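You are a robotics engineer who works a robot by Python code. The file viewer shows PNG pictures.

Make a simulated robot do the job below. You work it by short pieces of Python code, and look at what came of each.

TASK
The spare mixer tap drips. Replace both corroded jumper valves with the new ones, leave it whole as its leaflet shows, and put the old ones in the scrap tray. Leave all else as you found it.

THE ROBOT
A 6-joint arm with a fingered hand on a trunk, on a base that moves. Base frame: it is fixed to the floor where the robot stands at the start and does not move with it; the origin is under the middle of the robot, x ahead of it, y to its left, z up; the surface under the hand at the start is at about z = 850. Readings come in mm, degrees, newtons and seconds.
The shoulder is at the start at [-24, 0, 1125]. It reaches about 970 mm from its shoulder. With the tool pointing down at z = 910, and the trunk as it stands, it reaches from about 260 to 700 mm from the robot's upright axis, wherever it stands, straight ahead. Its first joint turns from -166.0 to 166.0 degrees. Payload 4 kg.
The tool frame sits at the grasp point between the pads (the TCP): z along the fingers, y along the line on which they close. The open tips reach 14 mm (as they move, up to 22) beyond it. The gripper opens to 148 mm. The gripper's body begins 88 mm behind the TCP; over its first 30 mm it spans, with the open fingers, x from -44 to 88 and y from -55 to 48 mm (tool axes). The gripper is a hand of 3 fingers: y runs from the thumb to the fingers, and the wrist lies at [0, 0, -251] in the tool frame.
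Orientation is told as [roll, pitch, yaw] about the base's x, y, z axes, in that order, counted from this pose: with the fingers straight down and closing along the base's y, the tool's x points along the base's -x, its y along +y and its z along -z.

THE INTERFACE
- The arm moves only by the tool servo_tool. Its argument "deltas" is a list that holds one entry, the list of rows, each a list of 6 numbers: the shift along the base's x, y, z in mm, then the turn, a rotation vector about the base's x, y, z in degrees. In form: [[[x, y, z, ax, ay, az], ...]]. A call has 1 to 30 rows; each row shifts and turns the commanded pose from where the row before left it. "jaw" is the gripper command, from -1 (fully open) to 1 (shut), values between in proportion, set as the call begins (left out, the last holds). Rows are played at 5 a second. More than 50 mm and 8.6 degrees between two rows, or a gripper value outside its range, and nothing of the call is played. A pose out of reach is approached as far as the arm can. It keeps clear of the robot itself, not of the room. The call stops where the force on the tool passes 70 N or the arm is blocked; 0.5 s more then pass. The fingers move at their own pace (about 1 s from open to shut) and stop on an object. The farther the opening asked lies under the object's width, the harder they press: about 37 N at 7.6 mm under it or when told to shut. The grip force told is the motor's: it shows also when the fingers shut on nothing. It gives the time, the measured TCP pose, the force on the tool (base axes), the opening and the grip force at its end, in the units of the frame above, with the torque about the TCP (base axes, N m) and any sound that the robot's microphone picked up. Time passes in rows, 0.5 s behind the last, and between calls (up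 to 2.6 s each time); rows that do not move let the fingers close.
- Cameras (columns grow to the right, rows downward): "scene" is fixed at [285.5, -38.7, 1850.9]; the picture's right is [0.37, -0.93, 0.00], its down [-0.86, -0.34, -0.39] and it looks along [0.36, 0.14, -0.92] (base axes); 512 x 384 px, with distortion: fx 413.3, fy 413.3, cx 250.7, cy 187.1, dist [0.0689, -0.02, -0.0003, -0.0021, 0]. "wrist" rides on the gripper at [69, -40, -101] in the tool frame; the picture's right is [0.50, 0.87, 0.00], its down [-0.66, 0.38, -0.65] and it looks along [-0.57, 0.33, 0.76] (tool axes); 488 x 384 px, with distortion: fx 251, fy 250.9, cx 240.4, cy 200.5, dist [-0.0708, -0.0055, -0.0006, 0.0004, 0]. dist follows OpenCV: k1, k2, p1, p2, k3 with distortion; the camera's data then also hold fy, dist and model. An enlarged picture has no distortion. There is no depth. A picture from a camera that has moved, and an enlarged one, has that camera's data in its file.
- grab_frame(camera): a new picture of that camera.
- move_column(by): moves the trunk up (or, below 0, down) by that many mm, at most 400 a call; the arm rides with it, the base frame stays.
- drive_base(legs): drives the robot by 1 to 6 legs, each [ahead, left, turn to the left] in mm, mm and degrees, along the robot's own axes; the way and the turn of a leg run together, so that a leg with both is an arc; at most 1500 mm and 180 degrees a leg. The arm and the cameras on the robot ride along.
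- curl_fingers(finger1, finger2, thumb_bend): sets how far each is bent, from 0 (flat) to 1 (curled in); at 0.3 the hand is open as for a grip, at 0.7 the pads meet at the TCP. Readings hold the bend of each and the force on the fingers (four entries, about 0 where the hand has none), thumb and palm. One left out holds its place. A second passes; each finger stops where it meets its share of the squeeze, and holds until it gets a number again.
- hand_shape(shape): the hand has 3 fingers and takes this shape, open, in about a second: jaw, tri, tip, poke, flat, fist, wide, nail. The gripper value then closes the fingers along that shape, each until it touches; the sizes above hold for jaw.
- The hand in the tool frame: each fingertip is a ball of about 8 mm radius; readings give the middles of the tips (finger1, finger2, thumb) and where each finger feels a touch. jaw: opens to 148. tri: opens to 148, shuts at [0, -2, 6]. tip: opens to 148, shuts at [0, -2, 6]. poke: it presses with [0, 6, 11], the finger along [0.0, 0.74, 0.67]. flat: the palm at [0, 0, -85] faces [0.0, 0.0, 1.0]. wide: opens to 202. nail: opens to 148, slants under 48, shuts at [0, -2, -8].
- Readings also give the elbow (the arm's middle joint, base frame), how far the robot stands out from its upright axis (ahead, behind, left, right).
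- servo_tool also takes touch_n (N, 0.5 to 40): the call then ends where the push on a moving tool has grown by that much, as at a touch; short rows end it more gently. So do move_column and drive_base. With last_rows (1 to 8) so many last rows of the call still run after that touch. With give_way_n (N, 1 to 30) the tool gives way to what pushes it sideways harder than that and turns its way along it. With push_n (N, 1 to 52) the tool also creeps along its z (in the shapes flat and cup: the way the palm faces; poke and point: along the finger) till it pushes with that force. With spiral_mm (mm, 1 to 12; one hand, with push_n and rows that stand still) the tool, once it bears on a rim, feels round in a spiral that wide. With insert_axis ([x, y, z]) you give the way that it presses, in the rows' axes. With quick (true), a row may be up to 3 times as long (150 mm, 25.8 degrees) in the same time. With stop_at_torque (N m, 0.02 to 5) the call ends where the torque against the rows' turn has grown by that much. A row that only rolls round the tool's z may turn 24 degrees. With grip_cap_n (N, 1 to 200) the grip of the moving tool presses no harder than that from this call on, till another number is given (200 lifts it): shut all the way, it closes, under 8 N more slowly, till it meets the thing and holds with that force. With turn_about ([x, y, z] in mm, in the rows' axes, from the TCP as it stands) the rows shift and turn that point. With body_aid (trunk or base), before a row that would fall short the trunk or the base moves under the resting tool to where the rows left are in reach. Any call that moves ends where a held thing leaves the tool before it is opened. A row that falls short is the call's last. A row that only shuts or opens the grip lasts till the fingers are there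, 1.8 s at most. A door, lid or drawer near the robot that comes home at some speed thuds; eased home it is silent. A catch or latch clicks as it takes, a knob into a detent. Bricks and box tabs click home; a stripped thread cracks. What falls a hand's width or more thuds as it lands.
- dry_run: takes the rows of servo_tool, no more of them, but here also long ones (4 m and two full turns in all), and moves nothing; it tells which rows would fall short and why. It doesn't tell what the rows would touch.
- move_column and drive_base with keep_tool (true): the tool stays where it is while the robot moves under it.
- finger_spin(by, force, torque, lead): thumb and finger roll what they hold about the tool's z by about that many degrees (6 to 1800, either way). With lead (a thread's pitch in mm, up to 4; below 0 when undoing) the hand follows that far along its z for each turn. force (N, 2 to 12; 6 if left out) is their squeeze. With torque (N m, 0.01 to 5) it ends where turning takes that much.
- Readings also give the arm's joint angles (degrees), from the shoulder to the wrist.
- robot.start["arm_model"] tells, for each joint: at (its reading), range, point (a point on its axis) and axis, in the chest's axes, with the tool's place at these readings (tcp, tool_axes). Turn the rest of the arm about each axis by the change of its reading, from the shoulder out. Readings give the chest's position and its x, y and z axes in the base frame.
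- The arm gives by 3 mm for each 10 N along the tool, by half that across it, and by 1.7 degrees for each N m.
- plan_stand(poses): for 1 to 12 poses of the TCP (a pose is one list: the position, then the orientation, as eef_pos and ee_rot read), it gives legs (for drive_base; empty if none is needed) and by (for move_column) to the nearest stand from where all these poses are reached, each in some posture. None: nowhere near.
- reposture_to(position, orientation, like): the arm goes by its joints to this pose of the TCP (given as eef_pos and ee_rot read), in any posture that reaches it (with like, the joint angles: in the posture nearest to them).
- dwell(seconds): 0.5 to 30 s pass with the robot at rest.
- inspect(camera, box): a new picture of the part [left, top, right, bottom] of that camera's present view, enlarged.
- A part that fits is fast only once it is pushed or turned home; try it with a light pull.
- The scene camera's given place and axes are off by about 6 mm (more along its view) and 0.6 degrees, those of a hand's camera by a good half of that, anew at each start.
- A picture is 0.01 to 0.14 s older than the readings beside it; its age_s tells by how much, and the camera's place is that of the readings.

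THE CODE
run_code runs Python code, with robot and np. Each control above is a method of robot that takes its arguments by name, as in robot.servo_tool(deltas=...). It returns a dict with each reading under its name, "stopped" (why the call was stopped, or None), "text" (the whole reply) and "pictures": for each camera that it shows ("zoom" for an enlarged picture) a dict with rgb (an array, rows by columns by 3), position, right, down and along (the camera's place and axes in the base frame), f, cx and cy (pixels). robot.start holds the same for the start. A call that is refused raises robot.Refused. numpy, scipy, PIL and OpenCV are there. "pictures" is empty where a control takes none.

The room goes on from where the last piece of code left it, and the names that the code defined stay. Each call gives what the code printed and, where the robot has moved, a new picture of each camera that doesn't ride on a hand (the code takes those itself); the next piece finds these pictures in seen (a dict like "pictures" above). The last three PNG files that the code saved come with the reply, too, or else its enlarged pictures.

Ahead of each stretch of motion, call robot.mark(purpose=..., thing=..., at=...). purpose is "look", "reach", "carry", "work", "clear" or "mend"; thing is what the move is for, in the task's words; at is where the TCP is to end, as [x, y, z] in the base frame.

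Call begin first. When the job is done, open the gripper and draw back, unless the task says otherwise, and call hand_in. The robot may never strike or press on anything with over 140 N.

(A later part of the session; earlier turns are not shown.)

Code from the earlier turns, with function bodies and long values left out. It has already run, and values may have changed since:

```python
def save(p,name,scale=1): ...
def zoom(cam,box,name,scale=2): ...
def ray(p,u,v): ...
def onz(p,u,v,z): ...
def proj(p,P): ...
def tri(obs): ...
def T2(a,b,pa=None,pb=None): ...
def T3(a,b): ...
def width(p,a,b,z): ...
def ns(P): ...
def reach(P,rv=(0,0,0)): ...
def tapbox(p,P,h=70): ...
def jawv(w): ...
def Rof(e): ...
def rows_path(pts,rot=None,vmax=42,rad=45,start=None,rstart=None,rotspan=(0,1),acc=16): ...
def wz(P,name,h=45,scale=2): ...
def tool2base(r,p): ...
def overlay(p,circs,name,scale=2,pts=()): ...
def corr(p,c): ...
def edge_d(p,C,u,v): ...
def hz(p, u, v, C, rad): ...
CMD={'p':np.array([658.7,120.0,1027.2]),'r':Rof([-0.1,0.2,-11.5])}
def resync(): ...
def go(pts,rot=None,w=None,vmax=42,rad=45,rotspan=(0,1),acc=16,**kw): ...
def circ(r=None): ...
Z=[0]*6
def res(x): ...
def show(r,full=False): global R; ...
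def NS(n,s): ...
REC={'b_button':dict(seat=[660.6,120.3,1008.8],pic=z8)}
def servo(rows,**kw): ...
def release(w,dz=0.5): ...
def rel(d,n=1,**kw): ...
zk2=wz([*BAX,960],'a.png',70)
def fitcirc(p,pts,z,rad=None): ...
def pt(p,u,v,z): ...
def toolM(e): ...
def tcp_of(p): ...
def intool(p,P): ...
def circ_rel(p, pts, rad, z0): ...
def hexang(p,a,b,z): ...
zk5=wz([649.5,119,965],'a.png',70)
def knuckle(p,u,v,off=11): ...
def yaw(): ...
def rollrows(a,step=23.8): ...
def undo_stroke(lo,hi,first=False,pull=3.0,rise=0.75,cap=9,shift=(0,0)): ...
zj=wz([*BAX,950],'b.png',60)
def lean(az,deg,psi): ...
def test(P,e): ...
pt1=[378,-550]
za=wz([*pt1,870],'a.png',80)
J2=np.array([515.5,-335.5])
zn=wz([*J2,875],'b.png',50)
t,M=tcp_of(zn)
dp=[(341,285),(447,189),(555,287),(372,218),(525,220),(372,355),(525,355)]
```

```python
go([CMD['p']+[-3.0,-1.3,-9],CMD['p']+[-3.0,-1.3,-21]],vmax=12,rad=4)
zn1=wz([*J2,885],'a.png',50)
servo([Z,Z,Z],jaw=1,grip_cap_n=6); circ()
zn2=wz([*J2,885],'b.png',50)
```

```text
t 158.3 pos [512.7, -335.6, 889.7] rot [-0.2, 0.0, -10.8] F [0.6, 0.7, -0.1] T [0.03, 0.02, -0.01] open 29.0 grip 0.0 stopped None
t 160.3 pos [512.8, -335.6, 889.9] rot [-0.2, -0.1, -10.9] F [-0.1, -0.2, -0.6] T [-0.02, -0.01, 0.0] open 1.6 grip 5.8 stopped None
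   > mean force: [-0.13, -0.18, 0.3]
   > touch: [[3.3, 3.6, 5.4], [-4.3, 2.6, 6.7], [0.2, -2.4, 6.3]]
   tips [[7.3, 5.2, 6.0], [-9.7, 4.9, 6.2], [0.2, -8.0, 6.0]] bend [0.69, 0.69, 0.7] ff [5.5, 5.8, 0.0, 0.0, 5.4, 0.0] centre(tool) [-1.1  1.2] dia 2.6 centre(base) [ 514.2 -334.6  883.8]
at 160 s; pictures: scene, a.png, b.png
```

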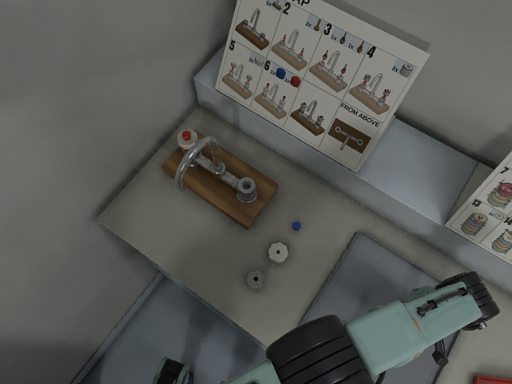

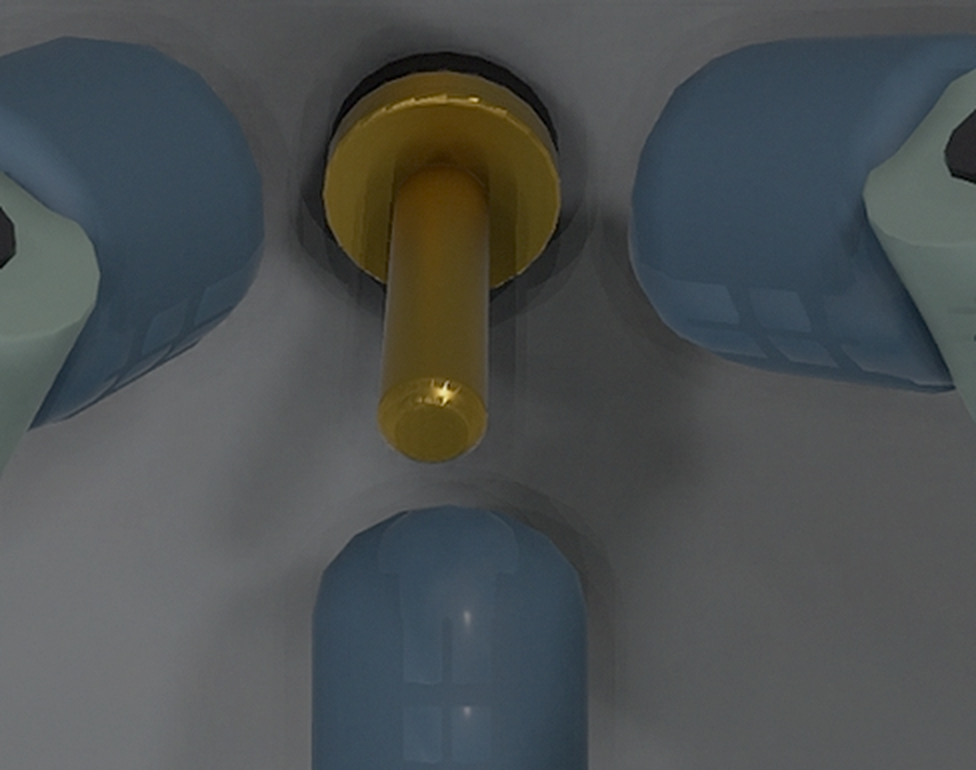

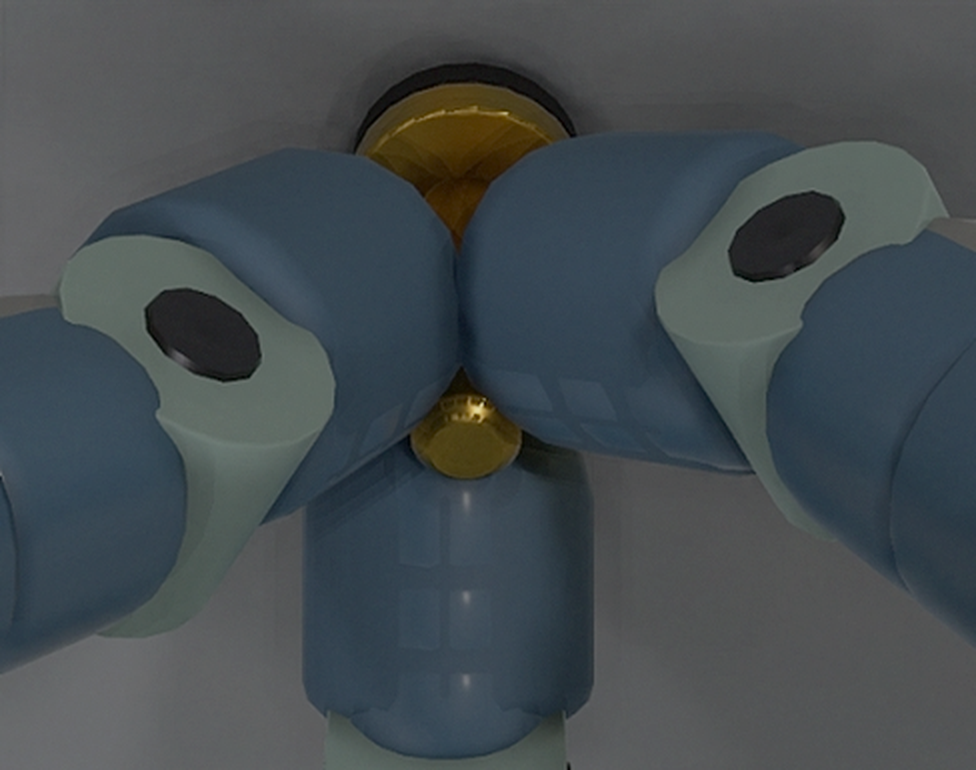

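```python
BAX=np.array([648.2,116.3])
robot.mark(purpose='carry',thing='new jumper valve to the cold seat',at=[*BAX,958])
c=CMD['p'][:2].copy()
go([[*c,960],[630,50,1012],[*BAX,1012],[*BAX,987]],rot=[0,0,-11],rad=40); circ()
zi=wz([*BAX,950],'a.png',55)
```

```text
t 163.9 pos [648.0, 116.3, 987.5] rot [-0.2, 0.0, -10.9] F [0.2, 0.1, -0.6] T [0.02, 0.02, 0.01] open 3.7 grip 6.1 stopped None
   > touch: [[3.1, 2.9, 4.5], [-3.9, 2.7, 6.2], [-1.7, -2.4, 5.2]]
   tips [[7.3, 5.2, 6.0], [-9.7, 4.9, 6.2], [-0.2, -7.3, 5.3]] bend [0.69, 0.69, 0.69] ff [4.9, 5.9, 0.0, 0.1, 5.0, 0.1] centre(tool) [-1.1  1.8] dia 2.2 centre(base) [649.5 117.8 981.7]
at 164 s; pictures: scene, a.png
```

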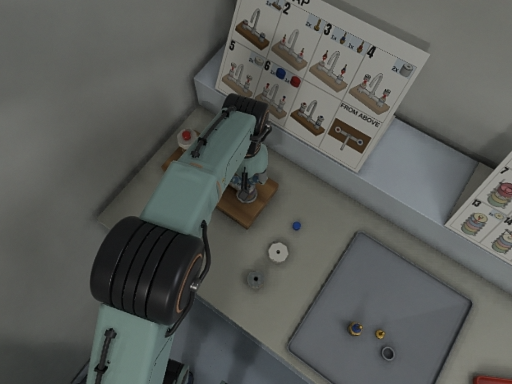

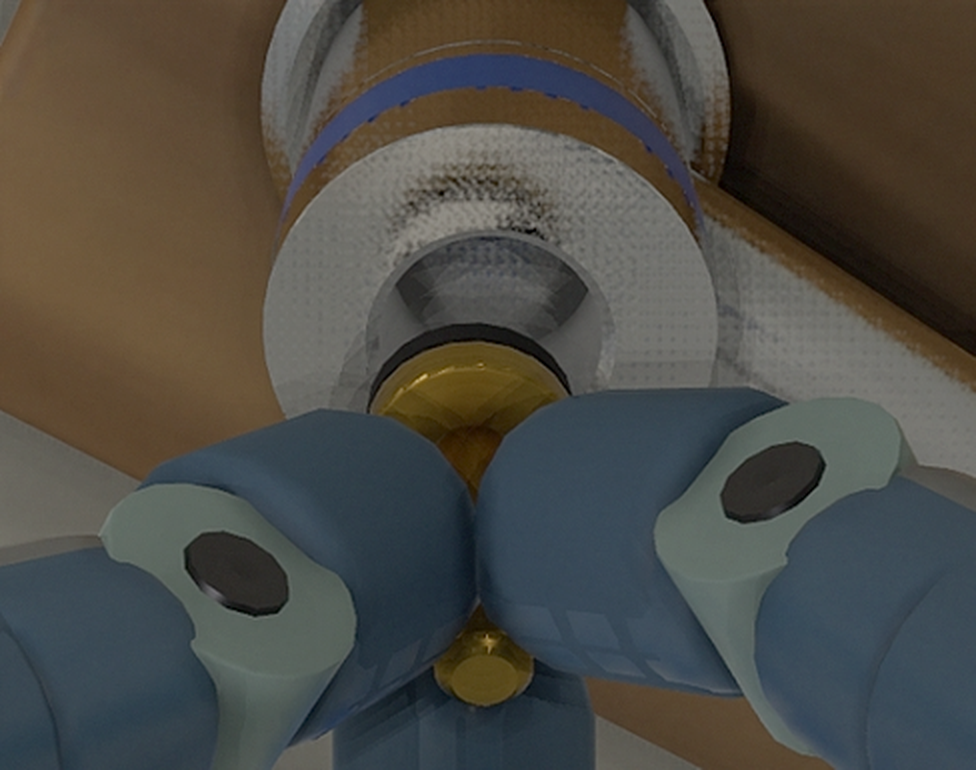

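```python
d,Cc,e=circ_rel(zi,[(263,325),(490,123),(718,325),(320,190),(660,192),(283,410),(712,380)],21.5,940); print('bore',d,Cc,e)
t,M=tcp_of(zi)
# reference: the same jumper standing on the tray before the pinch
t1,M1=tcp_of(zn1)
dd,C1,e1_=circ_rel(zn1,[(322,198),(441,96),(561,200),(355,125),(528,127),(358,268),(527,268)],9.17,862); print('disc top (tray)',dd,e1_)
for dz in (33,34,35,36): print(dz,'washer foot (tray)',fitcirc(zn1,[(441,51),(370,76),(515,78),(343,106),(545,110)],t1[2]-dz,9.17)[0]-t1[:2],'held',fitcirc(zi,[(472,323),(410,343),(535,343),(378,378),(567,380)],t[2]-dz,9.17)[0]-t[:2])
print('stem top tray',pt(zn1,432,432,t1[2]+dd[2]+28)-t1,'held',pt(zi,483,680,t[2]+dd[2]+28)-t)
```

```text
bore [ -0.3   1.6 -45.7] [647.8 119.  940.6] 0.06965812223895185
disc top (tray) [  0.3  -1.1 -25.5] 0.11217203325542435
33 washer foot (tray) [ 0.9 -1. ] held [0.4 0.2]
34 washer foot (tray) [ 1.3 -0.8] held [0.9 0.4]
35 washer foot (tray) [ 1.8 -0.7] held [1.4 0.5]
36 washer foot (tray) [ 2.3 -0.5] held [1.8 0.7]
stem top tray [ 0.7 -1.   2.5] held [1.1 1.9 2.5]
at 164 s; pictures: none, as the robot has not moved
```

```python
z0=CMD['p'][2]
servo([[-0.3,1.2,-4,0,0,0]]+[[0,0,-4,0,0,0]]*6+[[0,0,-2,0,0,0]]*4,touch_n=2); circ(); print('sank',z0-CMD['p'][2])
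zi2=wz([*BAX,945],'a.png',55)
```

```text
t 166.7 pos [647.7, 117.4, 956.3] rot [-0.2, -0.1, -10.9] F [-0.8, -0.3, 0.9] T [0.01, -0.01, 0.0] open 2.8 grip 6.5 stopped stopped in row 11: the force on the tool changed by as much as was asked; the commanded pose now lies on the row's line, as far along as the tool got
   > touch: [[3.2, 3.9, 4.4], [-4.0, 1.8, 6.0], [-1.0, -1.9, 5.7]]
   > stopped in row 11: the force on the tool changed by as much as was asked; the commanded pose now lies on the row's line, as far along as the tool got
   tips [[8.0, 5.2, 5.2], [-9.7, 4.9, 6.2], [-0.4, -7.8, 6.4]] bend [0.69, 0.69, 0.7] ff [5.2, 6.2, 0.1, 0.1, 5.0, 0.1] centre(tool) [-0.8  1.7] dia 3.0 centre(base) [648.8 118.9 950.4]
sank 30.700000000000045
at 167 s; pictures: scene, a.png
```

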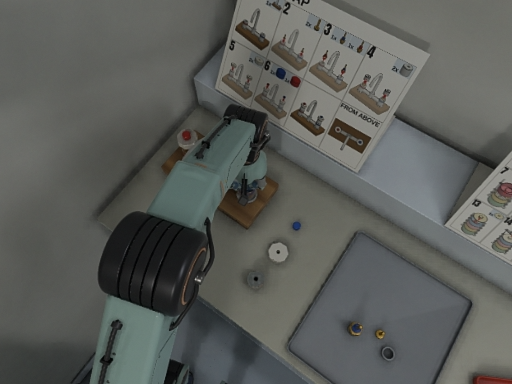

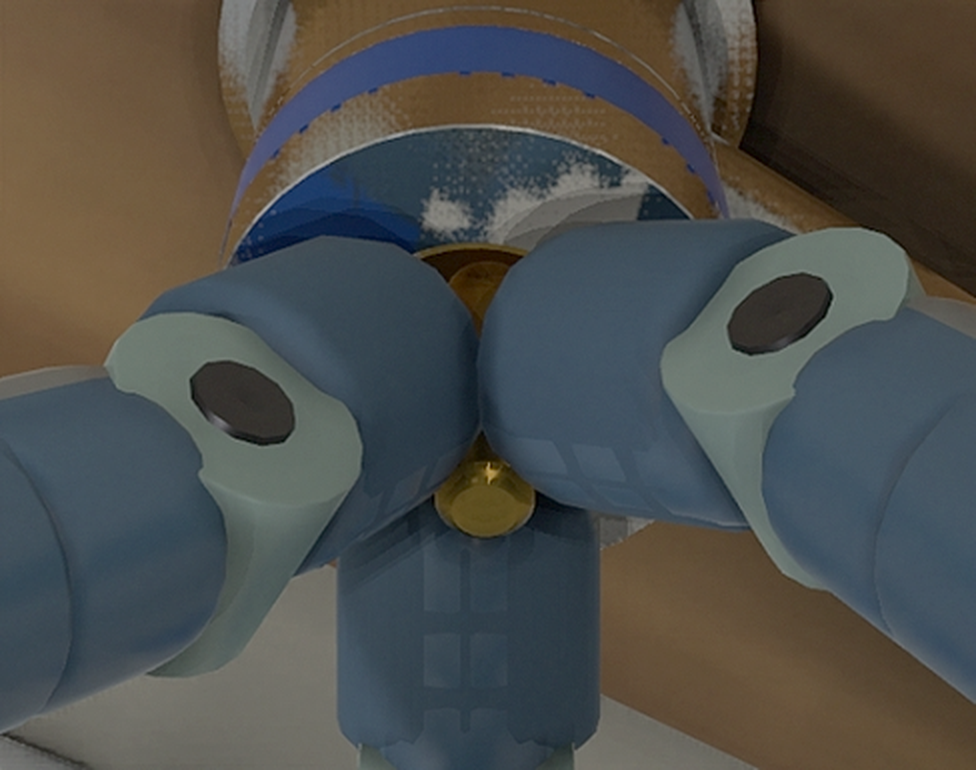

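```python
print(CMD['p'])
robot.mark(purpose='clear',thing='new cold jumper valve',at=[*CMD['p'][:2],975])
release(30,0.5)
go([[*CMD['p'][:2],975]],vmax=16)
zi3=wz([*BAX,950],'a.png',60)
save({'rgb':np.clip((zj['rgb']/255.)**0.7*280,0,255)},'b.png',2)
```

```text
[647.9 117.5 956.3]
t 167.8 pos [647.8, 117.4, 956.3] rot [-0.2, -0.1, -10.9] F [0.4, -0.2, 0.6] T [-0.01, 0.0, 0.02] open 30.4 grip 0.1 stopped None
t 168.6 pos [647.8, 118.6, 974.7] rot [-0.2, -0.1, -10.9] F [0.2, -0.2, 0.1] T [-0.04, 0.01, -0.01] open 30.5 grip 0.1 stopped None
at 169 s; pictures: scene, a.png, b.png
```

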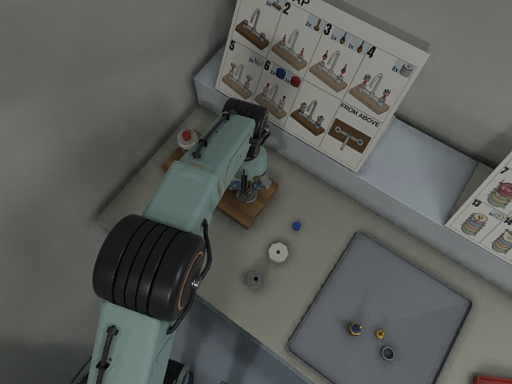

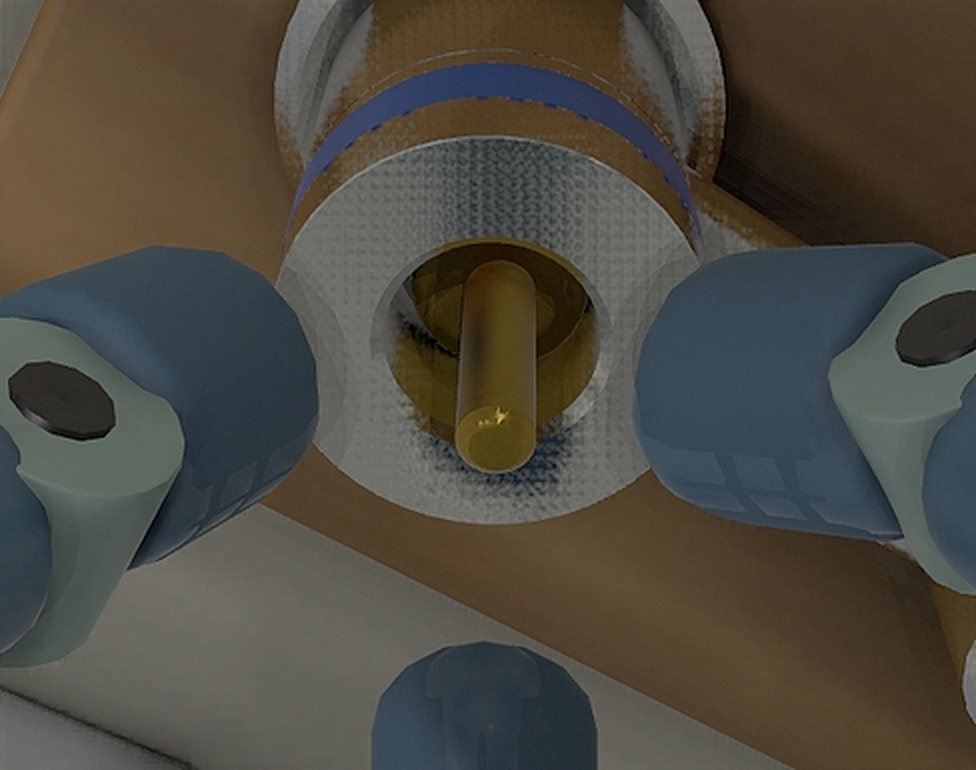

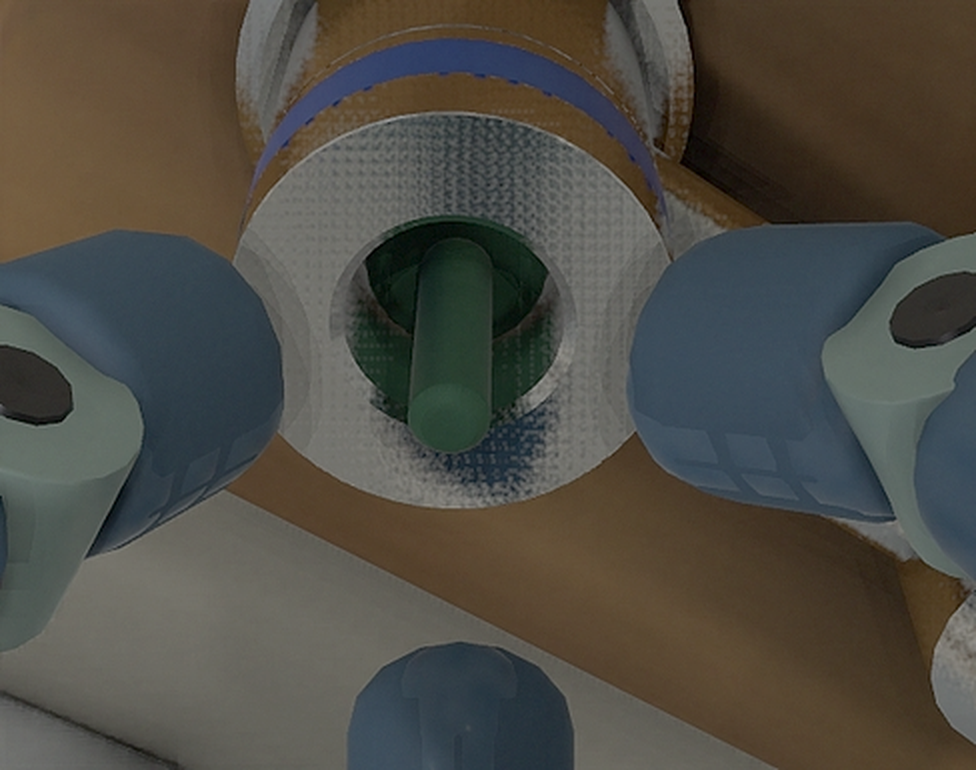

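```python
print(circ_rel(zi3,[(493,135),(340,190),(280,265),(645,192),(700,270),(495,523),(355,482),(635,482)],21.5,940))
P=REC['b_head']['park']
robot.mark(purpose='reach',thing='cold headwork',at=list(P))
go([[*CMD['p'][:2],1000],[*P[:2],995],[*P[:2],P[2]+0.5]],rot=[0,0,-11],rad=35)
zg=wz([*P[:2],890],'a.png',60)
p0=REC['b_head']['parkpic']; print(p0['cx'],p0['cy'],p0['f'],'|',zg['cx'],zg['cy'],zg['f'])
```

```text
(array([  0.1,   0.2, -33. ]), array([648.2, 119.3, 940.9]), np.float64(0.2198992597515783))
t 172.0 pos [439.9, -228.0, 897.2] rot [-0.1, 0.0, -10.9] F [0.3, -0.6, -0.2] T [-0.01, 0.01, 0.03] open 30.5 grip 0.1 stopped None
248.6 255.5 795.0 | 251.8 258.8 794.2
at 172 s; pictures: scene, a.png
```

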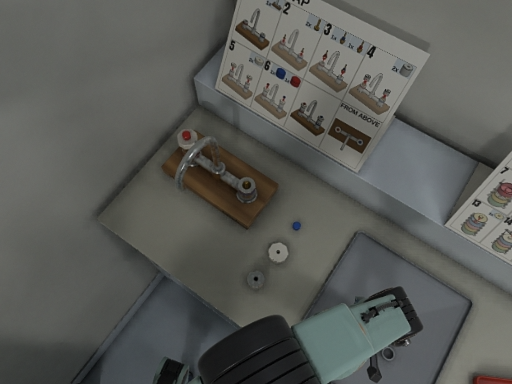

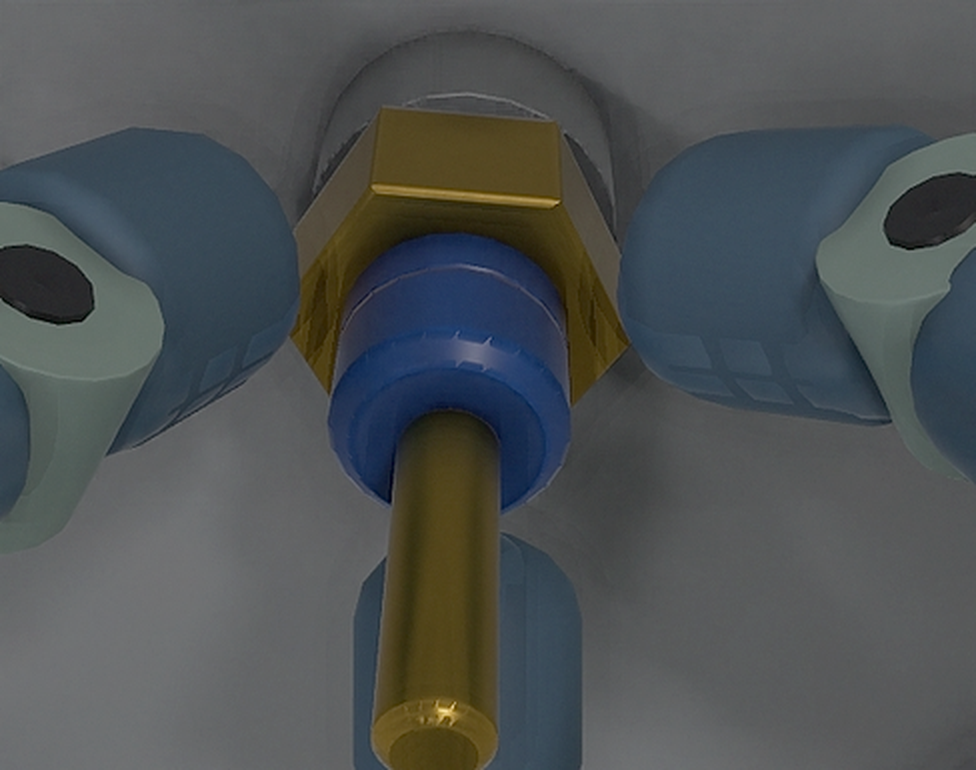

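```python
servo([[0,-0.8,0,0,0,0],Z,Z,Z],jaw=1,grip_cap_n=9); circ()
BAX=np.array([648.05,117.3])
robot.mark(purpose='carry',thing='cold headwork',at=[*BAX,978])
c=CMD['p'][:2].copy()
go([[*c,975],[625,55,1030],[*BAX,1030],[*BAX,1005]],rot=[0,0,72],rad=35,acc=10,rotspan=(0.08,0.95)); circ()
zh=wz([*BAX,960],'a.png',55)
```

```text
t 173.8 pos [441.9, -228.2, 897.5] rot [-0.2, -0.1, -10.9] F [-0.6, 0.0, 0.5] T [-0.02, -0.02, 0.02] open 15.0 grip 5.8 stopped None
   > mean force: [0.17, -0.5, 0.15]
   > touch: [[8.9, 5.3, 5.1], [-7.4, 4.8, 6.2], [0.7, -8.8, 6.1]]
   tips [[13.8, 7.4, 5.3], [-12.7, 8.2, 6.1], [-0.5, -14.0, 5.5]] bend [0.66, 0.67, 0.66] ff [5.7, 5.1, 0.1, 0.0, 5.8, 0.0] centre(tool) [0.3 0.9] dia 13.9 centre(base) [ 441.7 -227.3  891.9]
t 177.5 pos [648.7, 119.0, 1004.1] rot [-0.1, -0.1, 72.4] F [0.2, -0.2, -1.3] T [0.0, 0.03, 0.01] open 14.7 grip 9.5 stopped None
   > touch: [[8.5, 5.1, 5.1], [-6.9, 5.6, 4.9], [0.9, -10.4, 6.0]]
   tips [[13.8, 7.4, 5.3], [-12.6, 7.3, 5.1], [-0.5, -14.0, 5.5]] bend [0.66, 0.67, 0.66] ff [8.4, 7.6, 0.0, 0.1, 8.7, 0.0] centre(tool) [0.6 0.7] dia 13.5 centre(base) [647.8 118.6 998.8]
at 177 s; pictures: scene, a.png
```

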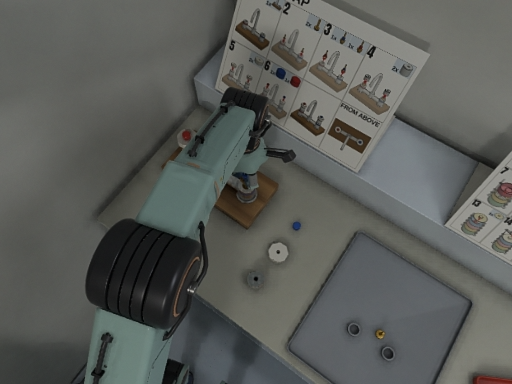

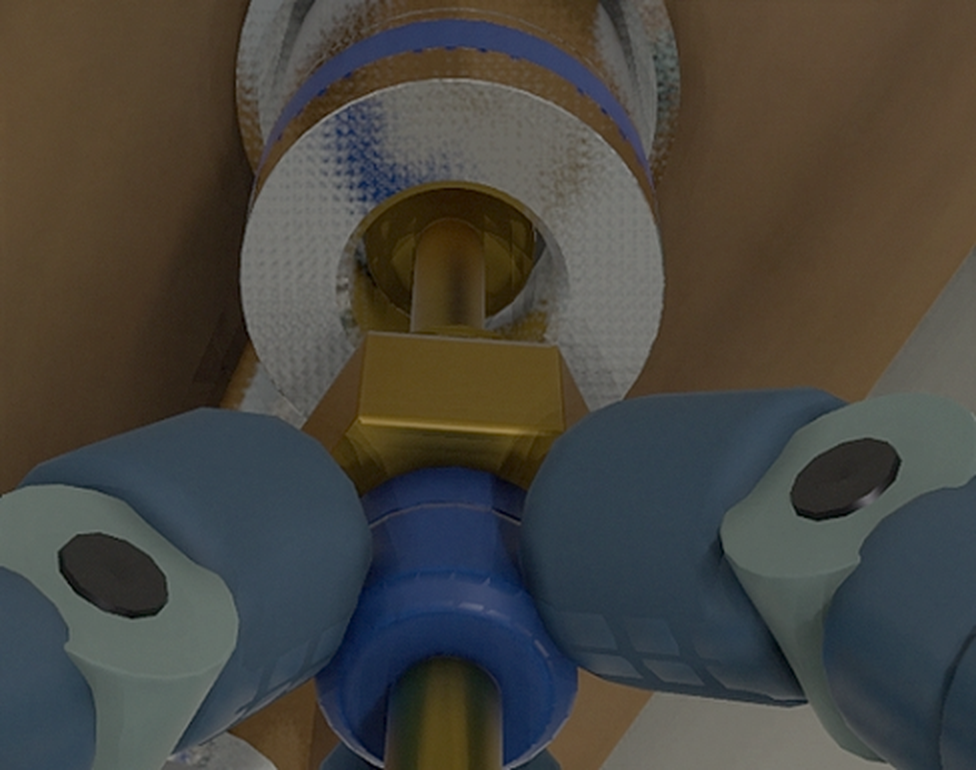

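```python
def hexaxis(p,a,b,dz,side=15.6):
    t,M=tcp_of(p); z=t[2]-dz; A=pt(p,*a,z)[:2];B=pt(p,*b,z)[:2]; v=B-A; L=np.linalg.norm(v); n=np.array([v[1],-v[0]])/L
    if n@np.array(p['along'][:2])<0: n=-n
    return (A+B)/2+n*side*.866-t[:2], round(L,2)
d5,_,_=circ_rel(zk5,[(261,200),(460,39),(657,210),(315,95),(610,97),(315,320),(617,316)],21.5,940)
print('ref body',d5,'hex foot',hexaxis(zk5,(398,113),(549,128),-d5[2]-0.3),[hexaxis(zk5,(392,186),(552,201),-d5[2]-h) for h in (12,13,14)])
d,Cc,e=circ_rel(zh,[(241,275),(452,78),(665,280),(295,138),(610,142),(272,388),(635,385)],21.5,940); print('bore',d,e)
for dz in (28,29,30,31): print(dz,hexaxis(zh,(367,332),(559,346),dz),hexaxis(zh,(359,421),(564,432),dz-13))
print('stem',pt(zi3,495,446,940.9+16.5)-[648.2,119.3,940.9])
```

```text
ref body [  0.3  -1.2 -26.8] hex foot (array([ 0.9, -0.8]), np.float64(15.67)) [(array([2.5, 0.1]), np.float64(15.69)), (array([ 2. , -0.2]), np.float64(15.55)), (array([ 1.4, -0.5]), np.float64(15.42))]
bore [ -0.4  -1.7 -61.6] 0.2915694395449151
28 (array([-1. , -0.5]), np.float64(15.67)) (array([-1.4,  0.1]), np.float64(15.59))
29 (array([-1.1,  0. ]), np.float64(15.79)) (array([-1.5,  0.7]), np.float64(15.72))
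30 (array([-1.2,  0.5]), np.float64(15.91)) (array([-1.6,  1.2]), np.float64(15.86))
31 (array([-1.3,  1. ]), np.float64(16.03)) (array([-1.7,  1.8]), np.float64(15.99))
stem [-0.   0.6 16.5]
at 177 s; pictures: none, as the robot has not moved
```

```python
z0=CMD['p'][2]
servo([[0.4,0,-3,0,0,0]]+[[0,0,-3,0,0,0]]*9,touch_n=2.5); circ(); print('sank',z0-CMD['p'][2])
zh2=wz([*BAX,960],'a.png',60)
```

```text
t 180.2 pos [649.2, 118.4, 977.5] rot [-0.2, -0.1, 72.4] F [1.5, 0.0, 0.2] T [-0.02, -0.02, 0.01] open 15.0 grip 8.7 stopped stopped in row 10: the force on the tool changed by as much as was asked; the commanded pose now lies on the row's line, as far along as the tool got
   > touch: [[8.9, 4.4, 4.9], [-8.0, 4.7, 4.7], [1.3, -8.8, 5.8]]
   > stopped in row 10: the force on the tool changed by as much as was asked; the commanded pose now lies on the row's line, as far along as the tool got
   tips [[12.9, 7.9, 4.9], [-12.7, 7.5, 5.4], [-0.5, -14.0, 5.5]] bend [0.66, 0.67, 0.66] ff [9.2, 7.8, 0.1, 0.0, 9.5, 0.0] centre(tool) [0.2 0.6] dia 13.3 centre(base) [648.6 118.4 972.2]
sank 27.450000000000045
at 180 s; pictures: scene, a.png
```

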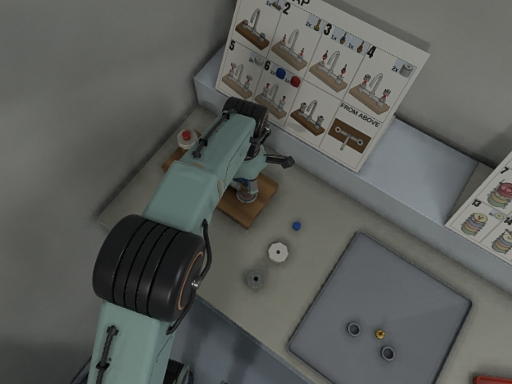

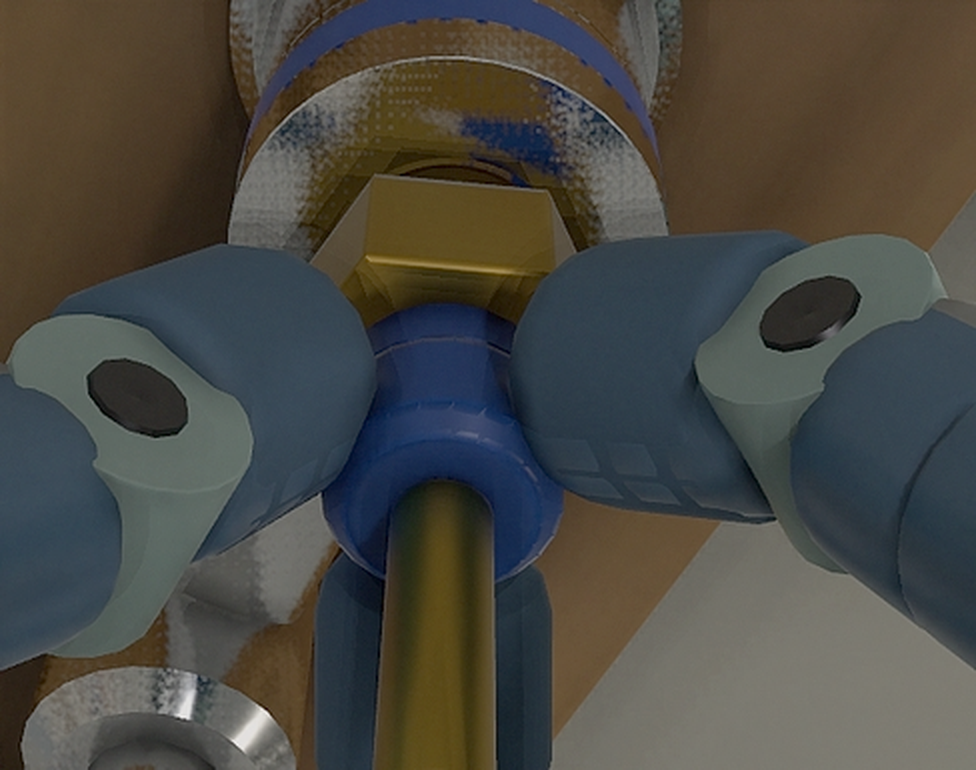

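```python
robot.mark(purpose='work',thing='cold headwork: screw in',at=[*BAX,970])
servo([[0.2,0,-1.5,0,0,0]]+rollrows(-70-yaw(),step=18),stop_at_torque=0.15); circ()
zh3=wz([*BAX,960],'a.png',60)
```

```text
t 182.4 pos [648.0, 117.9, 975.8] rot [-0.2, -0.3, -69.8] F [-2.1, -1.4, 0.6] T [0.07, 0.08, 0.05] open 15.3 grip 8.9 stopped None
   > touch: [[9.6, 4.6, 4.6], [-8.4, 3.6, 4.7], [1.3, -8.7, 6.0]]
   tips [[14.3, 7.2, 5.2], [-12.7, 7.5, 5.4], [-0.5, -14.0, 5.5]] bend [0.66, 0.67, 0.66] ff [8.4, 6.4, 0.1, 0.0, 10.7, 0.0] centre(tool) [0.7 0.9] dia 13.9 centre(base) [648.6 118.9 970.4]
at 182 s; pictures: scene, a.png
```

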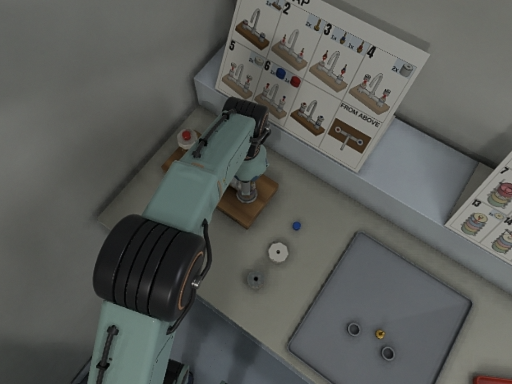

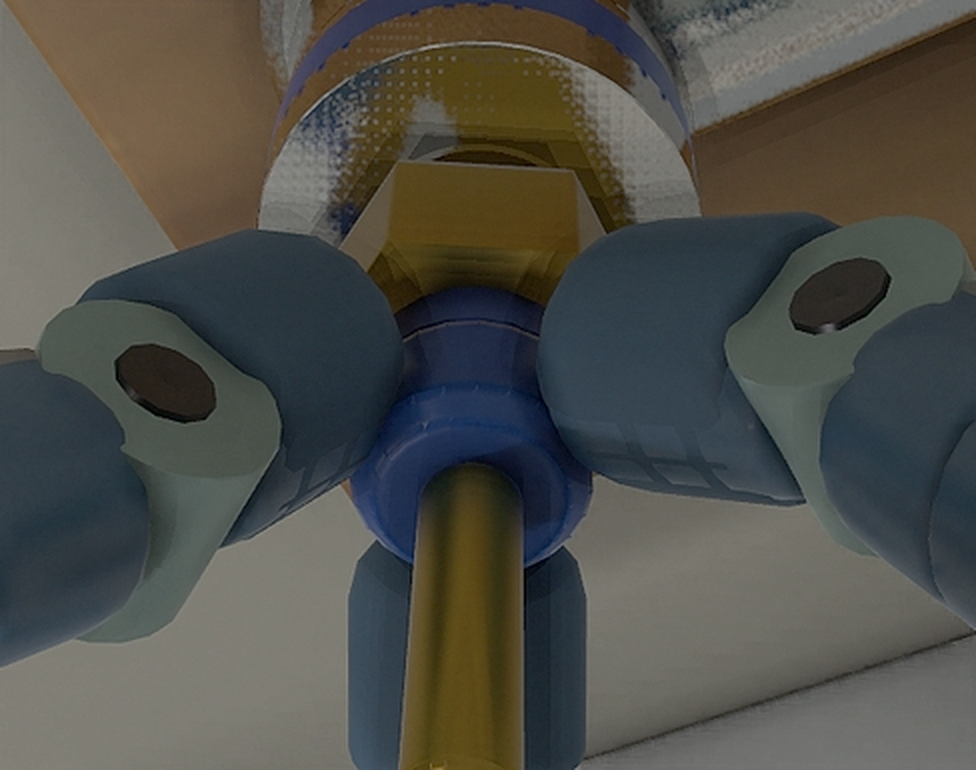

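```python
def do_stroke(hi,lo,up=0.7,push=1.4,cap=9,tq=0.14,shift=(0,0)):
    servo([Z,[*shift,up,0,0,0]]+rollrows(hi-yaw()),jaw=jawv(28))
    r=servo([Z,Z,[0,0,-push,0,0,0]]+rollrows(lo-yaw(),step=20.5),jaw=1,grip_cap_n=cap,stop_at_torque=tq); return r
nin=1
for i in range(2):
    r=do_stroke(72,-70,up=1.0 if i==0 else 0.7); nin+=1
    if r['stopped']: break
servo([[0,0,2,0,0,0],[0,0,1.5,0,0,0],Z,Z,Z]); circ()
zh4=wz([*BAX,960],'a.png',60)
```

```text
t 185.1 pos [649.3, 117.3, 976.3] rot [0.1, -0.1, 72.4] F [-0.1, -0.9, -0.8] T [-0.01, -0.02, 0.0] open 27.1 grip 0.0 stopped None
t 188.1 pos [648.6, 118.8, 976.5] rot [-0.3, -0.1, -69.8] F [-2.9, 1.5, 1.1] T [0.13, -0.02, 0.01] open 13.1 grip 8.9 stopped None
   > touch: [[12.4, 5.6, 12.8], [-8.1, 5.5, 6.0], [-0.3, -8.8, 5.1]]
t 190.8 pos [649.0, 116.9, 975.3] rot [0.2, -0.1, 72.4] F [0.4, 0.6, 0.1] T [0.0, 0.04, 0.0] open 26.3 grip 0.1 stopped None
t 193.8 pos [647.9, 119.9, 973.9] rot [-0.1, 0.1, -69.9] F [-3.8, 0.5, 0.5] T [0.07, 0.03, 0.03] open 13.7 grip 9.0 stopped None
   > touch: [[9.8, 8.7, 12.8], [-9.5, 4.8, 5.0], [0.0, -8.7, 5.8]]
t 194.9 pos [647.9, 119.6, 974.3] rot [-0.2, 0.0, -69.9] F [-4.1, 1.5, -5.9] T [0.02, 0.06, 0.0] open 13.7 grip 9.0 stopped None
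   > mean force: [-3.59, 1.1, -5.87]
   > touch: [[7.4, 4.5, 5.2], [-8.9, 4.8, 6.2], [0.5, -8.9, 6.5]]
   tips [[13.5, 7.2, 6.4], [-14.0, 8.2, 5.8], [0.3, -13.5, 6.4]] bend [0.67, 0.66, 0.67] ff [7.2, 6.7, 0.1, 0.0, 9.0, 0.1] centre(tool) [-0.5  1.6] dia 14.1 centre(base) [649.5 119.7 968.1]
at 195 s; pictures: scene, a.png
```

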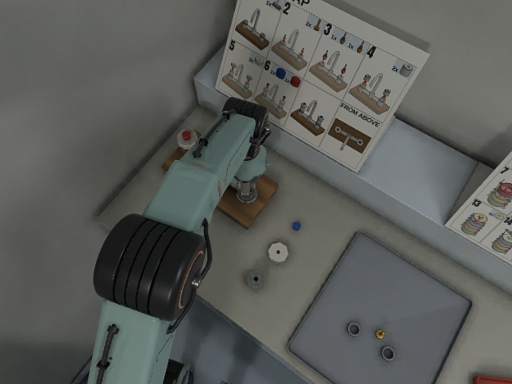

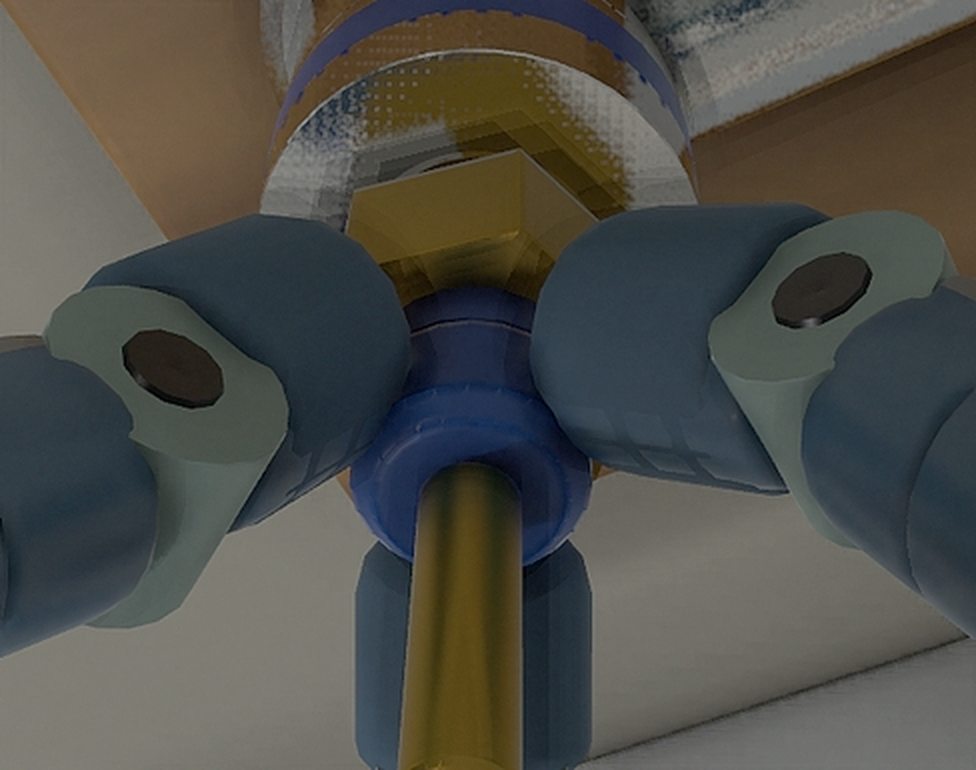

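```python
for i in range(5):
    r=do_stroke(72,-70,up=-1.8 if i==0 else 0.7,shift=(-0.7,0.2) if i==0 else (0,0)); nin+=1
    if r['stopped']: break
print(nin,CMD['p']); circ()
zh5=wz([*BAX,960],'a.png',60)
```

```text
t 198.0 pos [648.8, 117.7, 975.7] rot [0.2, -0.3, 72.4] F [-1.2, 0.3, 0.7] T [-0.01, 0.0, 0.0] open 29.5 grip 0.1 stopped None
t 201.2 pos [647.9, 118.7, 974.7] rot [0.0, -0.3, -69.7] F [2.6, 0.5, 3.6] T [0.0, 0.02, -0.01] open 15.6 grip 8.6 stopped None
   > touch: [[8.4, 5.0, 4.2], [-8.5, 5.3, 5.3], [-1.2, -10.1, 5.9]]
t 203.9 pos [647.3, 117.9, 976.1] rot [-0.1, -0.1, 72.6] F [0.1, -0.4, -1.3] T [0.0, 0.01, 0.01] open 28.1 grip 0.0 stopped None
t 206.8 pos [646.9, 118.2, 973.9] rot [-0.1, -0.4, -69.9] F [0.1, 0.9, 0.9] T [0.03, -0.02, 0.06] open 15.1 grip 8.8 stopped None
   > touch: [[7.3, 4.9, 5.8], [-8.1, 4.3, 5.0], [-0.9, -8.9, 6.0]]
t 209.5 pos [649.3, 118.5, 974.5] rot [0.2, -0.1, 72.5] F [-0.1, 0.5, 0.7] T [0.02, -0.06, 0.03] open 28.5 grip 0.0 stopped None
t 212.4 pos [648.6, 117.6, 973.2] rot [-0.1, -0.4, -70.0] F [1.2, 0.4, 0.4] T [0.01, 0.01, 0.02] open 15.8 grip 9.2 stopped None
   > touch: [[9.5, 4.2, 4.8], [-8.2, 4.3, 5.0], [1.0, -8.8, 4.6]]
t 215.1 pos [648.5, 118.8, 974.3] rot [0.1, -0.3, 72.5] F [0.2, 0.7, 0.9] T [-0.01, 0.03, 0.0] open 28.4 grip 0.1 stopped None
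t 218.0 pos [648.3, 117.7, 971.9] rot [-0.2, 0.0, -69.7] F [-0.2, -1.3, -0.5] T [-0.04, -0.01, 0.05] open 15.9 grip 6.6 stopped None
   > touch: [[7.7, 5.4, 5.8], [-8.2, 5.3, 4.8], [0.1, -9.8, 5.7]]
t 220.7 pos [647.9, 117.4, 972.1] rot [0.1, -0.1, 72.4] F [0.3, -0.1, -0.2] T [0.01, -0.04, 0.01] open 27.7 grip 0.0 stopped None
t 223.8 pos [649.1, 118.0, 971.2] rot [0.1, -0.4, -69.8] F [0.0, 1.6, 0.4] T [-0.01, -0.01, 0.02] open 16.2 grip 9.5 stopped None
   > touch: [[8.2, 4.4, 6.0], [-7.9, 5.2, 5.4], [-0.2, -9.2, 4.3]]
8 [647.9 117.5 972.5]
   tips [[12.7, 7.0, 6.3], [-12.8, 7.8, 4.1], [0.4, -14.8, 5.2]] bend [0.67, 0.66, 0.65] ff [8.5, 7.6, 0.0, 0.1, 6.8, 0.0] centre(tool) [-0.3 -0. ] dia 13.5 centre(base) [649.2 117.7 966. ]
at 224 s; pictures: scene, a.png
```

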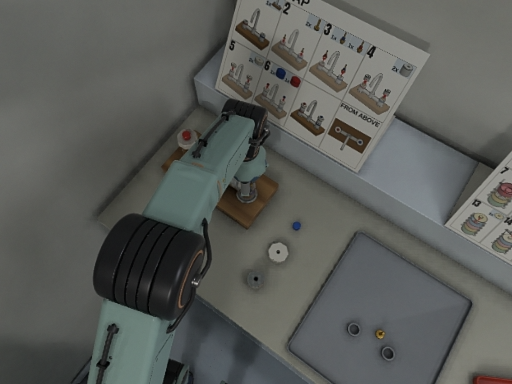

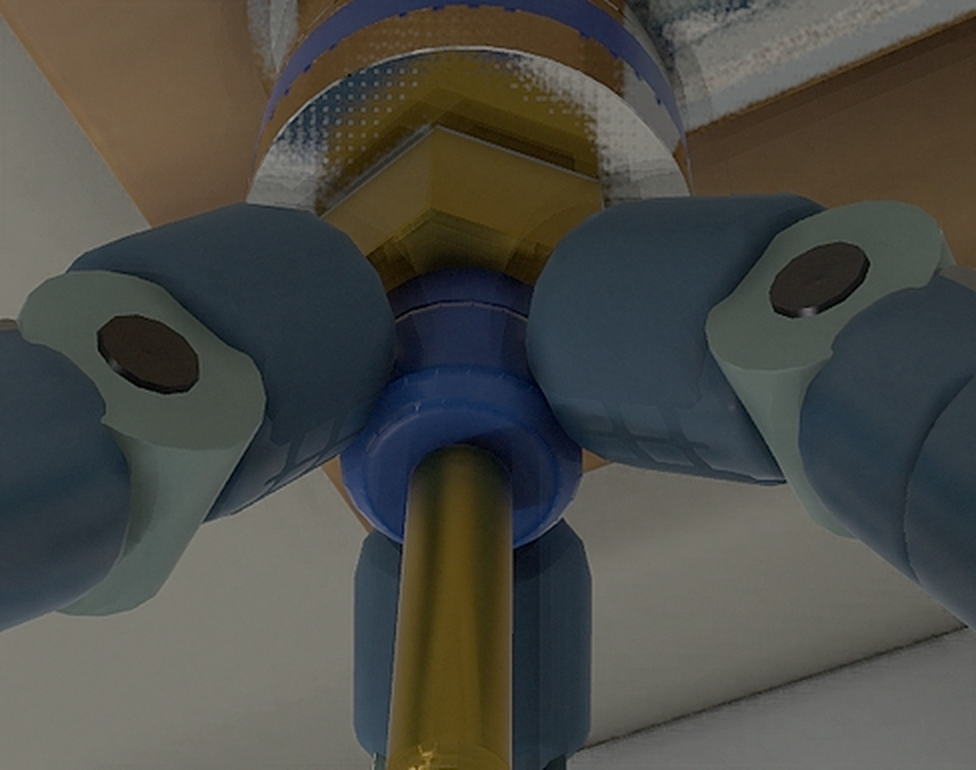

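```python
for i in range(3):
    r=do_stroke(72,-70,tq=0.1); nin+=1
    if r['stopped'] or r['ft_torque'][2]>0.09: break
print(nin,CMD['p'],yaw()); circ()
zh6=wz([*BAX,960],'a.png',60)
```

```text
t 226.6 pos [648.9, 118.1, 971.8] rot [-0.1, 0.0, 72.5] F [0.1, -0.2, 1.1] T [-0.01, 0.01, 0.0] open 29.4 grip 0.1 stopped None
t 229.9 pos [649.1, 118.7, 971.0] rot [-0.2, -0.2, -69.8] F [0.3, 0.8, -0.3] T [0.0, 0.01, 0.06] open 16.6 grip 9.2 stopped None
   > touch: [[7.2, 4.3, 5.5], [-9.4, 4.3, 4.9], [-0.8, -10.0, 4.9]]
t 232.6 pos [648.1, 118.2, 970.9] rot [0.1, -0.1, 72.6] F [0.4, -0.7, -1.1] T [-0.01, -0.01, 0.03] open 29.0 grip 0.0 stopped None
t 235.5 pos [648.7, 117.7, 970.2] rot [-0.1, -0.2, -69.8] F [0.7, 0.7, 0.9] T [0.03, 0.0, 0.02] open 16.2 grip 8.9 stopped None
   > touch: [[7.7, 3.7, 5.4], [-7.6, 4.8, 5.1], [-0.7, -9.6, 4.7]]
t 238.3 pos [647.4, 118.5, 969.8] rot [0.1, -0.3, 72.2] F [-0.5, -0.7, 0.1] T [-0.01, -0.01, 0.01] open 27.6 grip 0.0 stopped None
t 241.7 pos [647.9, 122.5, 969.2] rot [0.0, -0.3, -49.1] F [-0.5, 5.4, -0.4] T [-0.01, -0.03, 0.07] open 14.0 grip 8.7 stopped stopped in row 10: the torque grew by the amount asked; the commanded pose is now the measured one
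   > touch: [[4.1, 4.9, 4.3], [-7.1, 7.4, 5.1], [-2.0, -10.1, 6.3]]
   > stopped in row 10: the torque grew by the amount asked; the commanded pose is now the measured one
11 [647.9 117.5 970.4] -49.1
   tips [[9.4, 9.3, 4.9], [-9.4, 12.3, 4.3], [0.4, -15.9, 6.0]] bend [0.69, 0.67, 0.66] ff [5.1, 11.9, 0.0, 0.0, 10.6, 0.0] centre(tool) [-1.9 -0.9] dia 14.4 centre(base) [648.5 120.5 964.1]
at 242 s; pictures: scene, a.png
```

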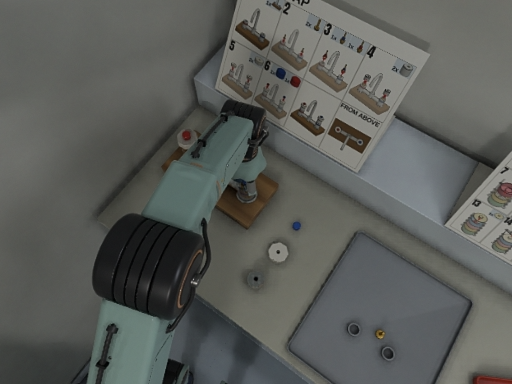

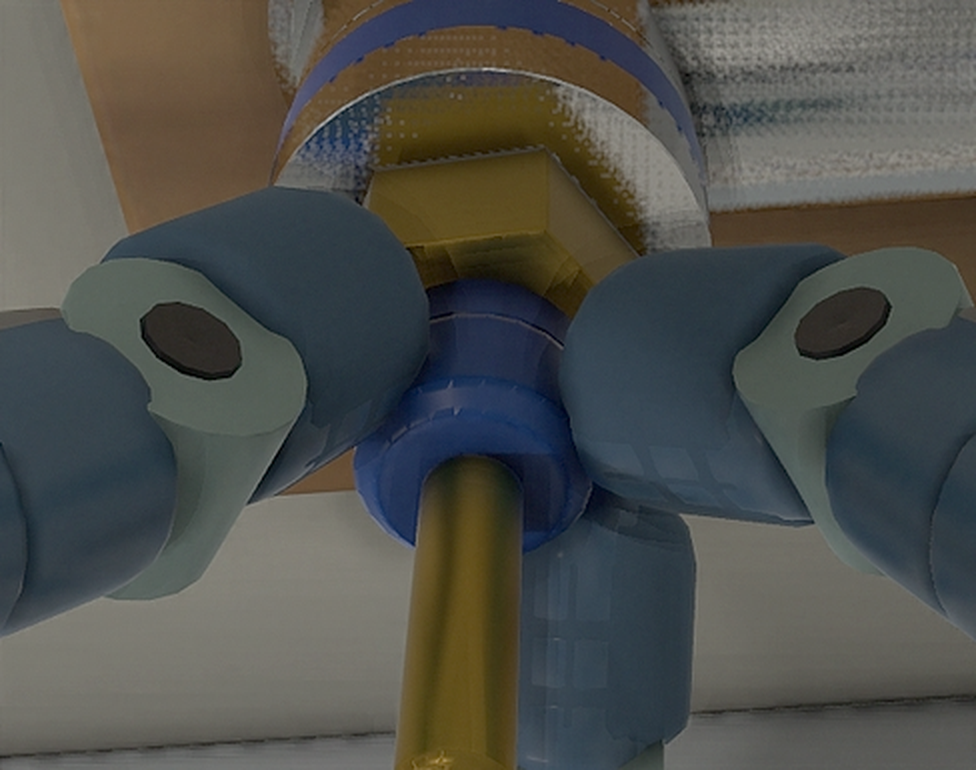

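```python
resync()
print('hex now',hexang(zh6,(373,170),(546,147),940.6))
print('hex at first',hexang(zk2,(376,123),(541,129),939.8),'after slip',hexang(zk5,(398,113),(549,128),939))
robot.mark(purpose='reach',thing='cold headwork: its flats',at=[*BAX,956])
servo([Z],jaw=jawv(42))
zh7=wz([*BAX,960],'a.png',60)
Sn=zoom('scene',[155,115,290,235],'b.png')
```

```text
hex now (np.float64(49.35832075998745), np.float64(15.875048354851238))
hex at first (np.float64(19.27350458666338), np.float64(15.693055130786668)) after slip (np.float64(23.863623456085946), np.float64(15.673238384886567))
t 243.7 pos [648.0, 122.5, 969.1] rot [0.0, -0.3, -49.1] F [0.7, -0.5, -0.1] T [-0.01, 0.01, 0.04] open 41.9 grip 0.1 stopped None
   > mean force: [0.33, 0.42, 0.17]
at 244 s; pictures: scene, a.png, b.png
```

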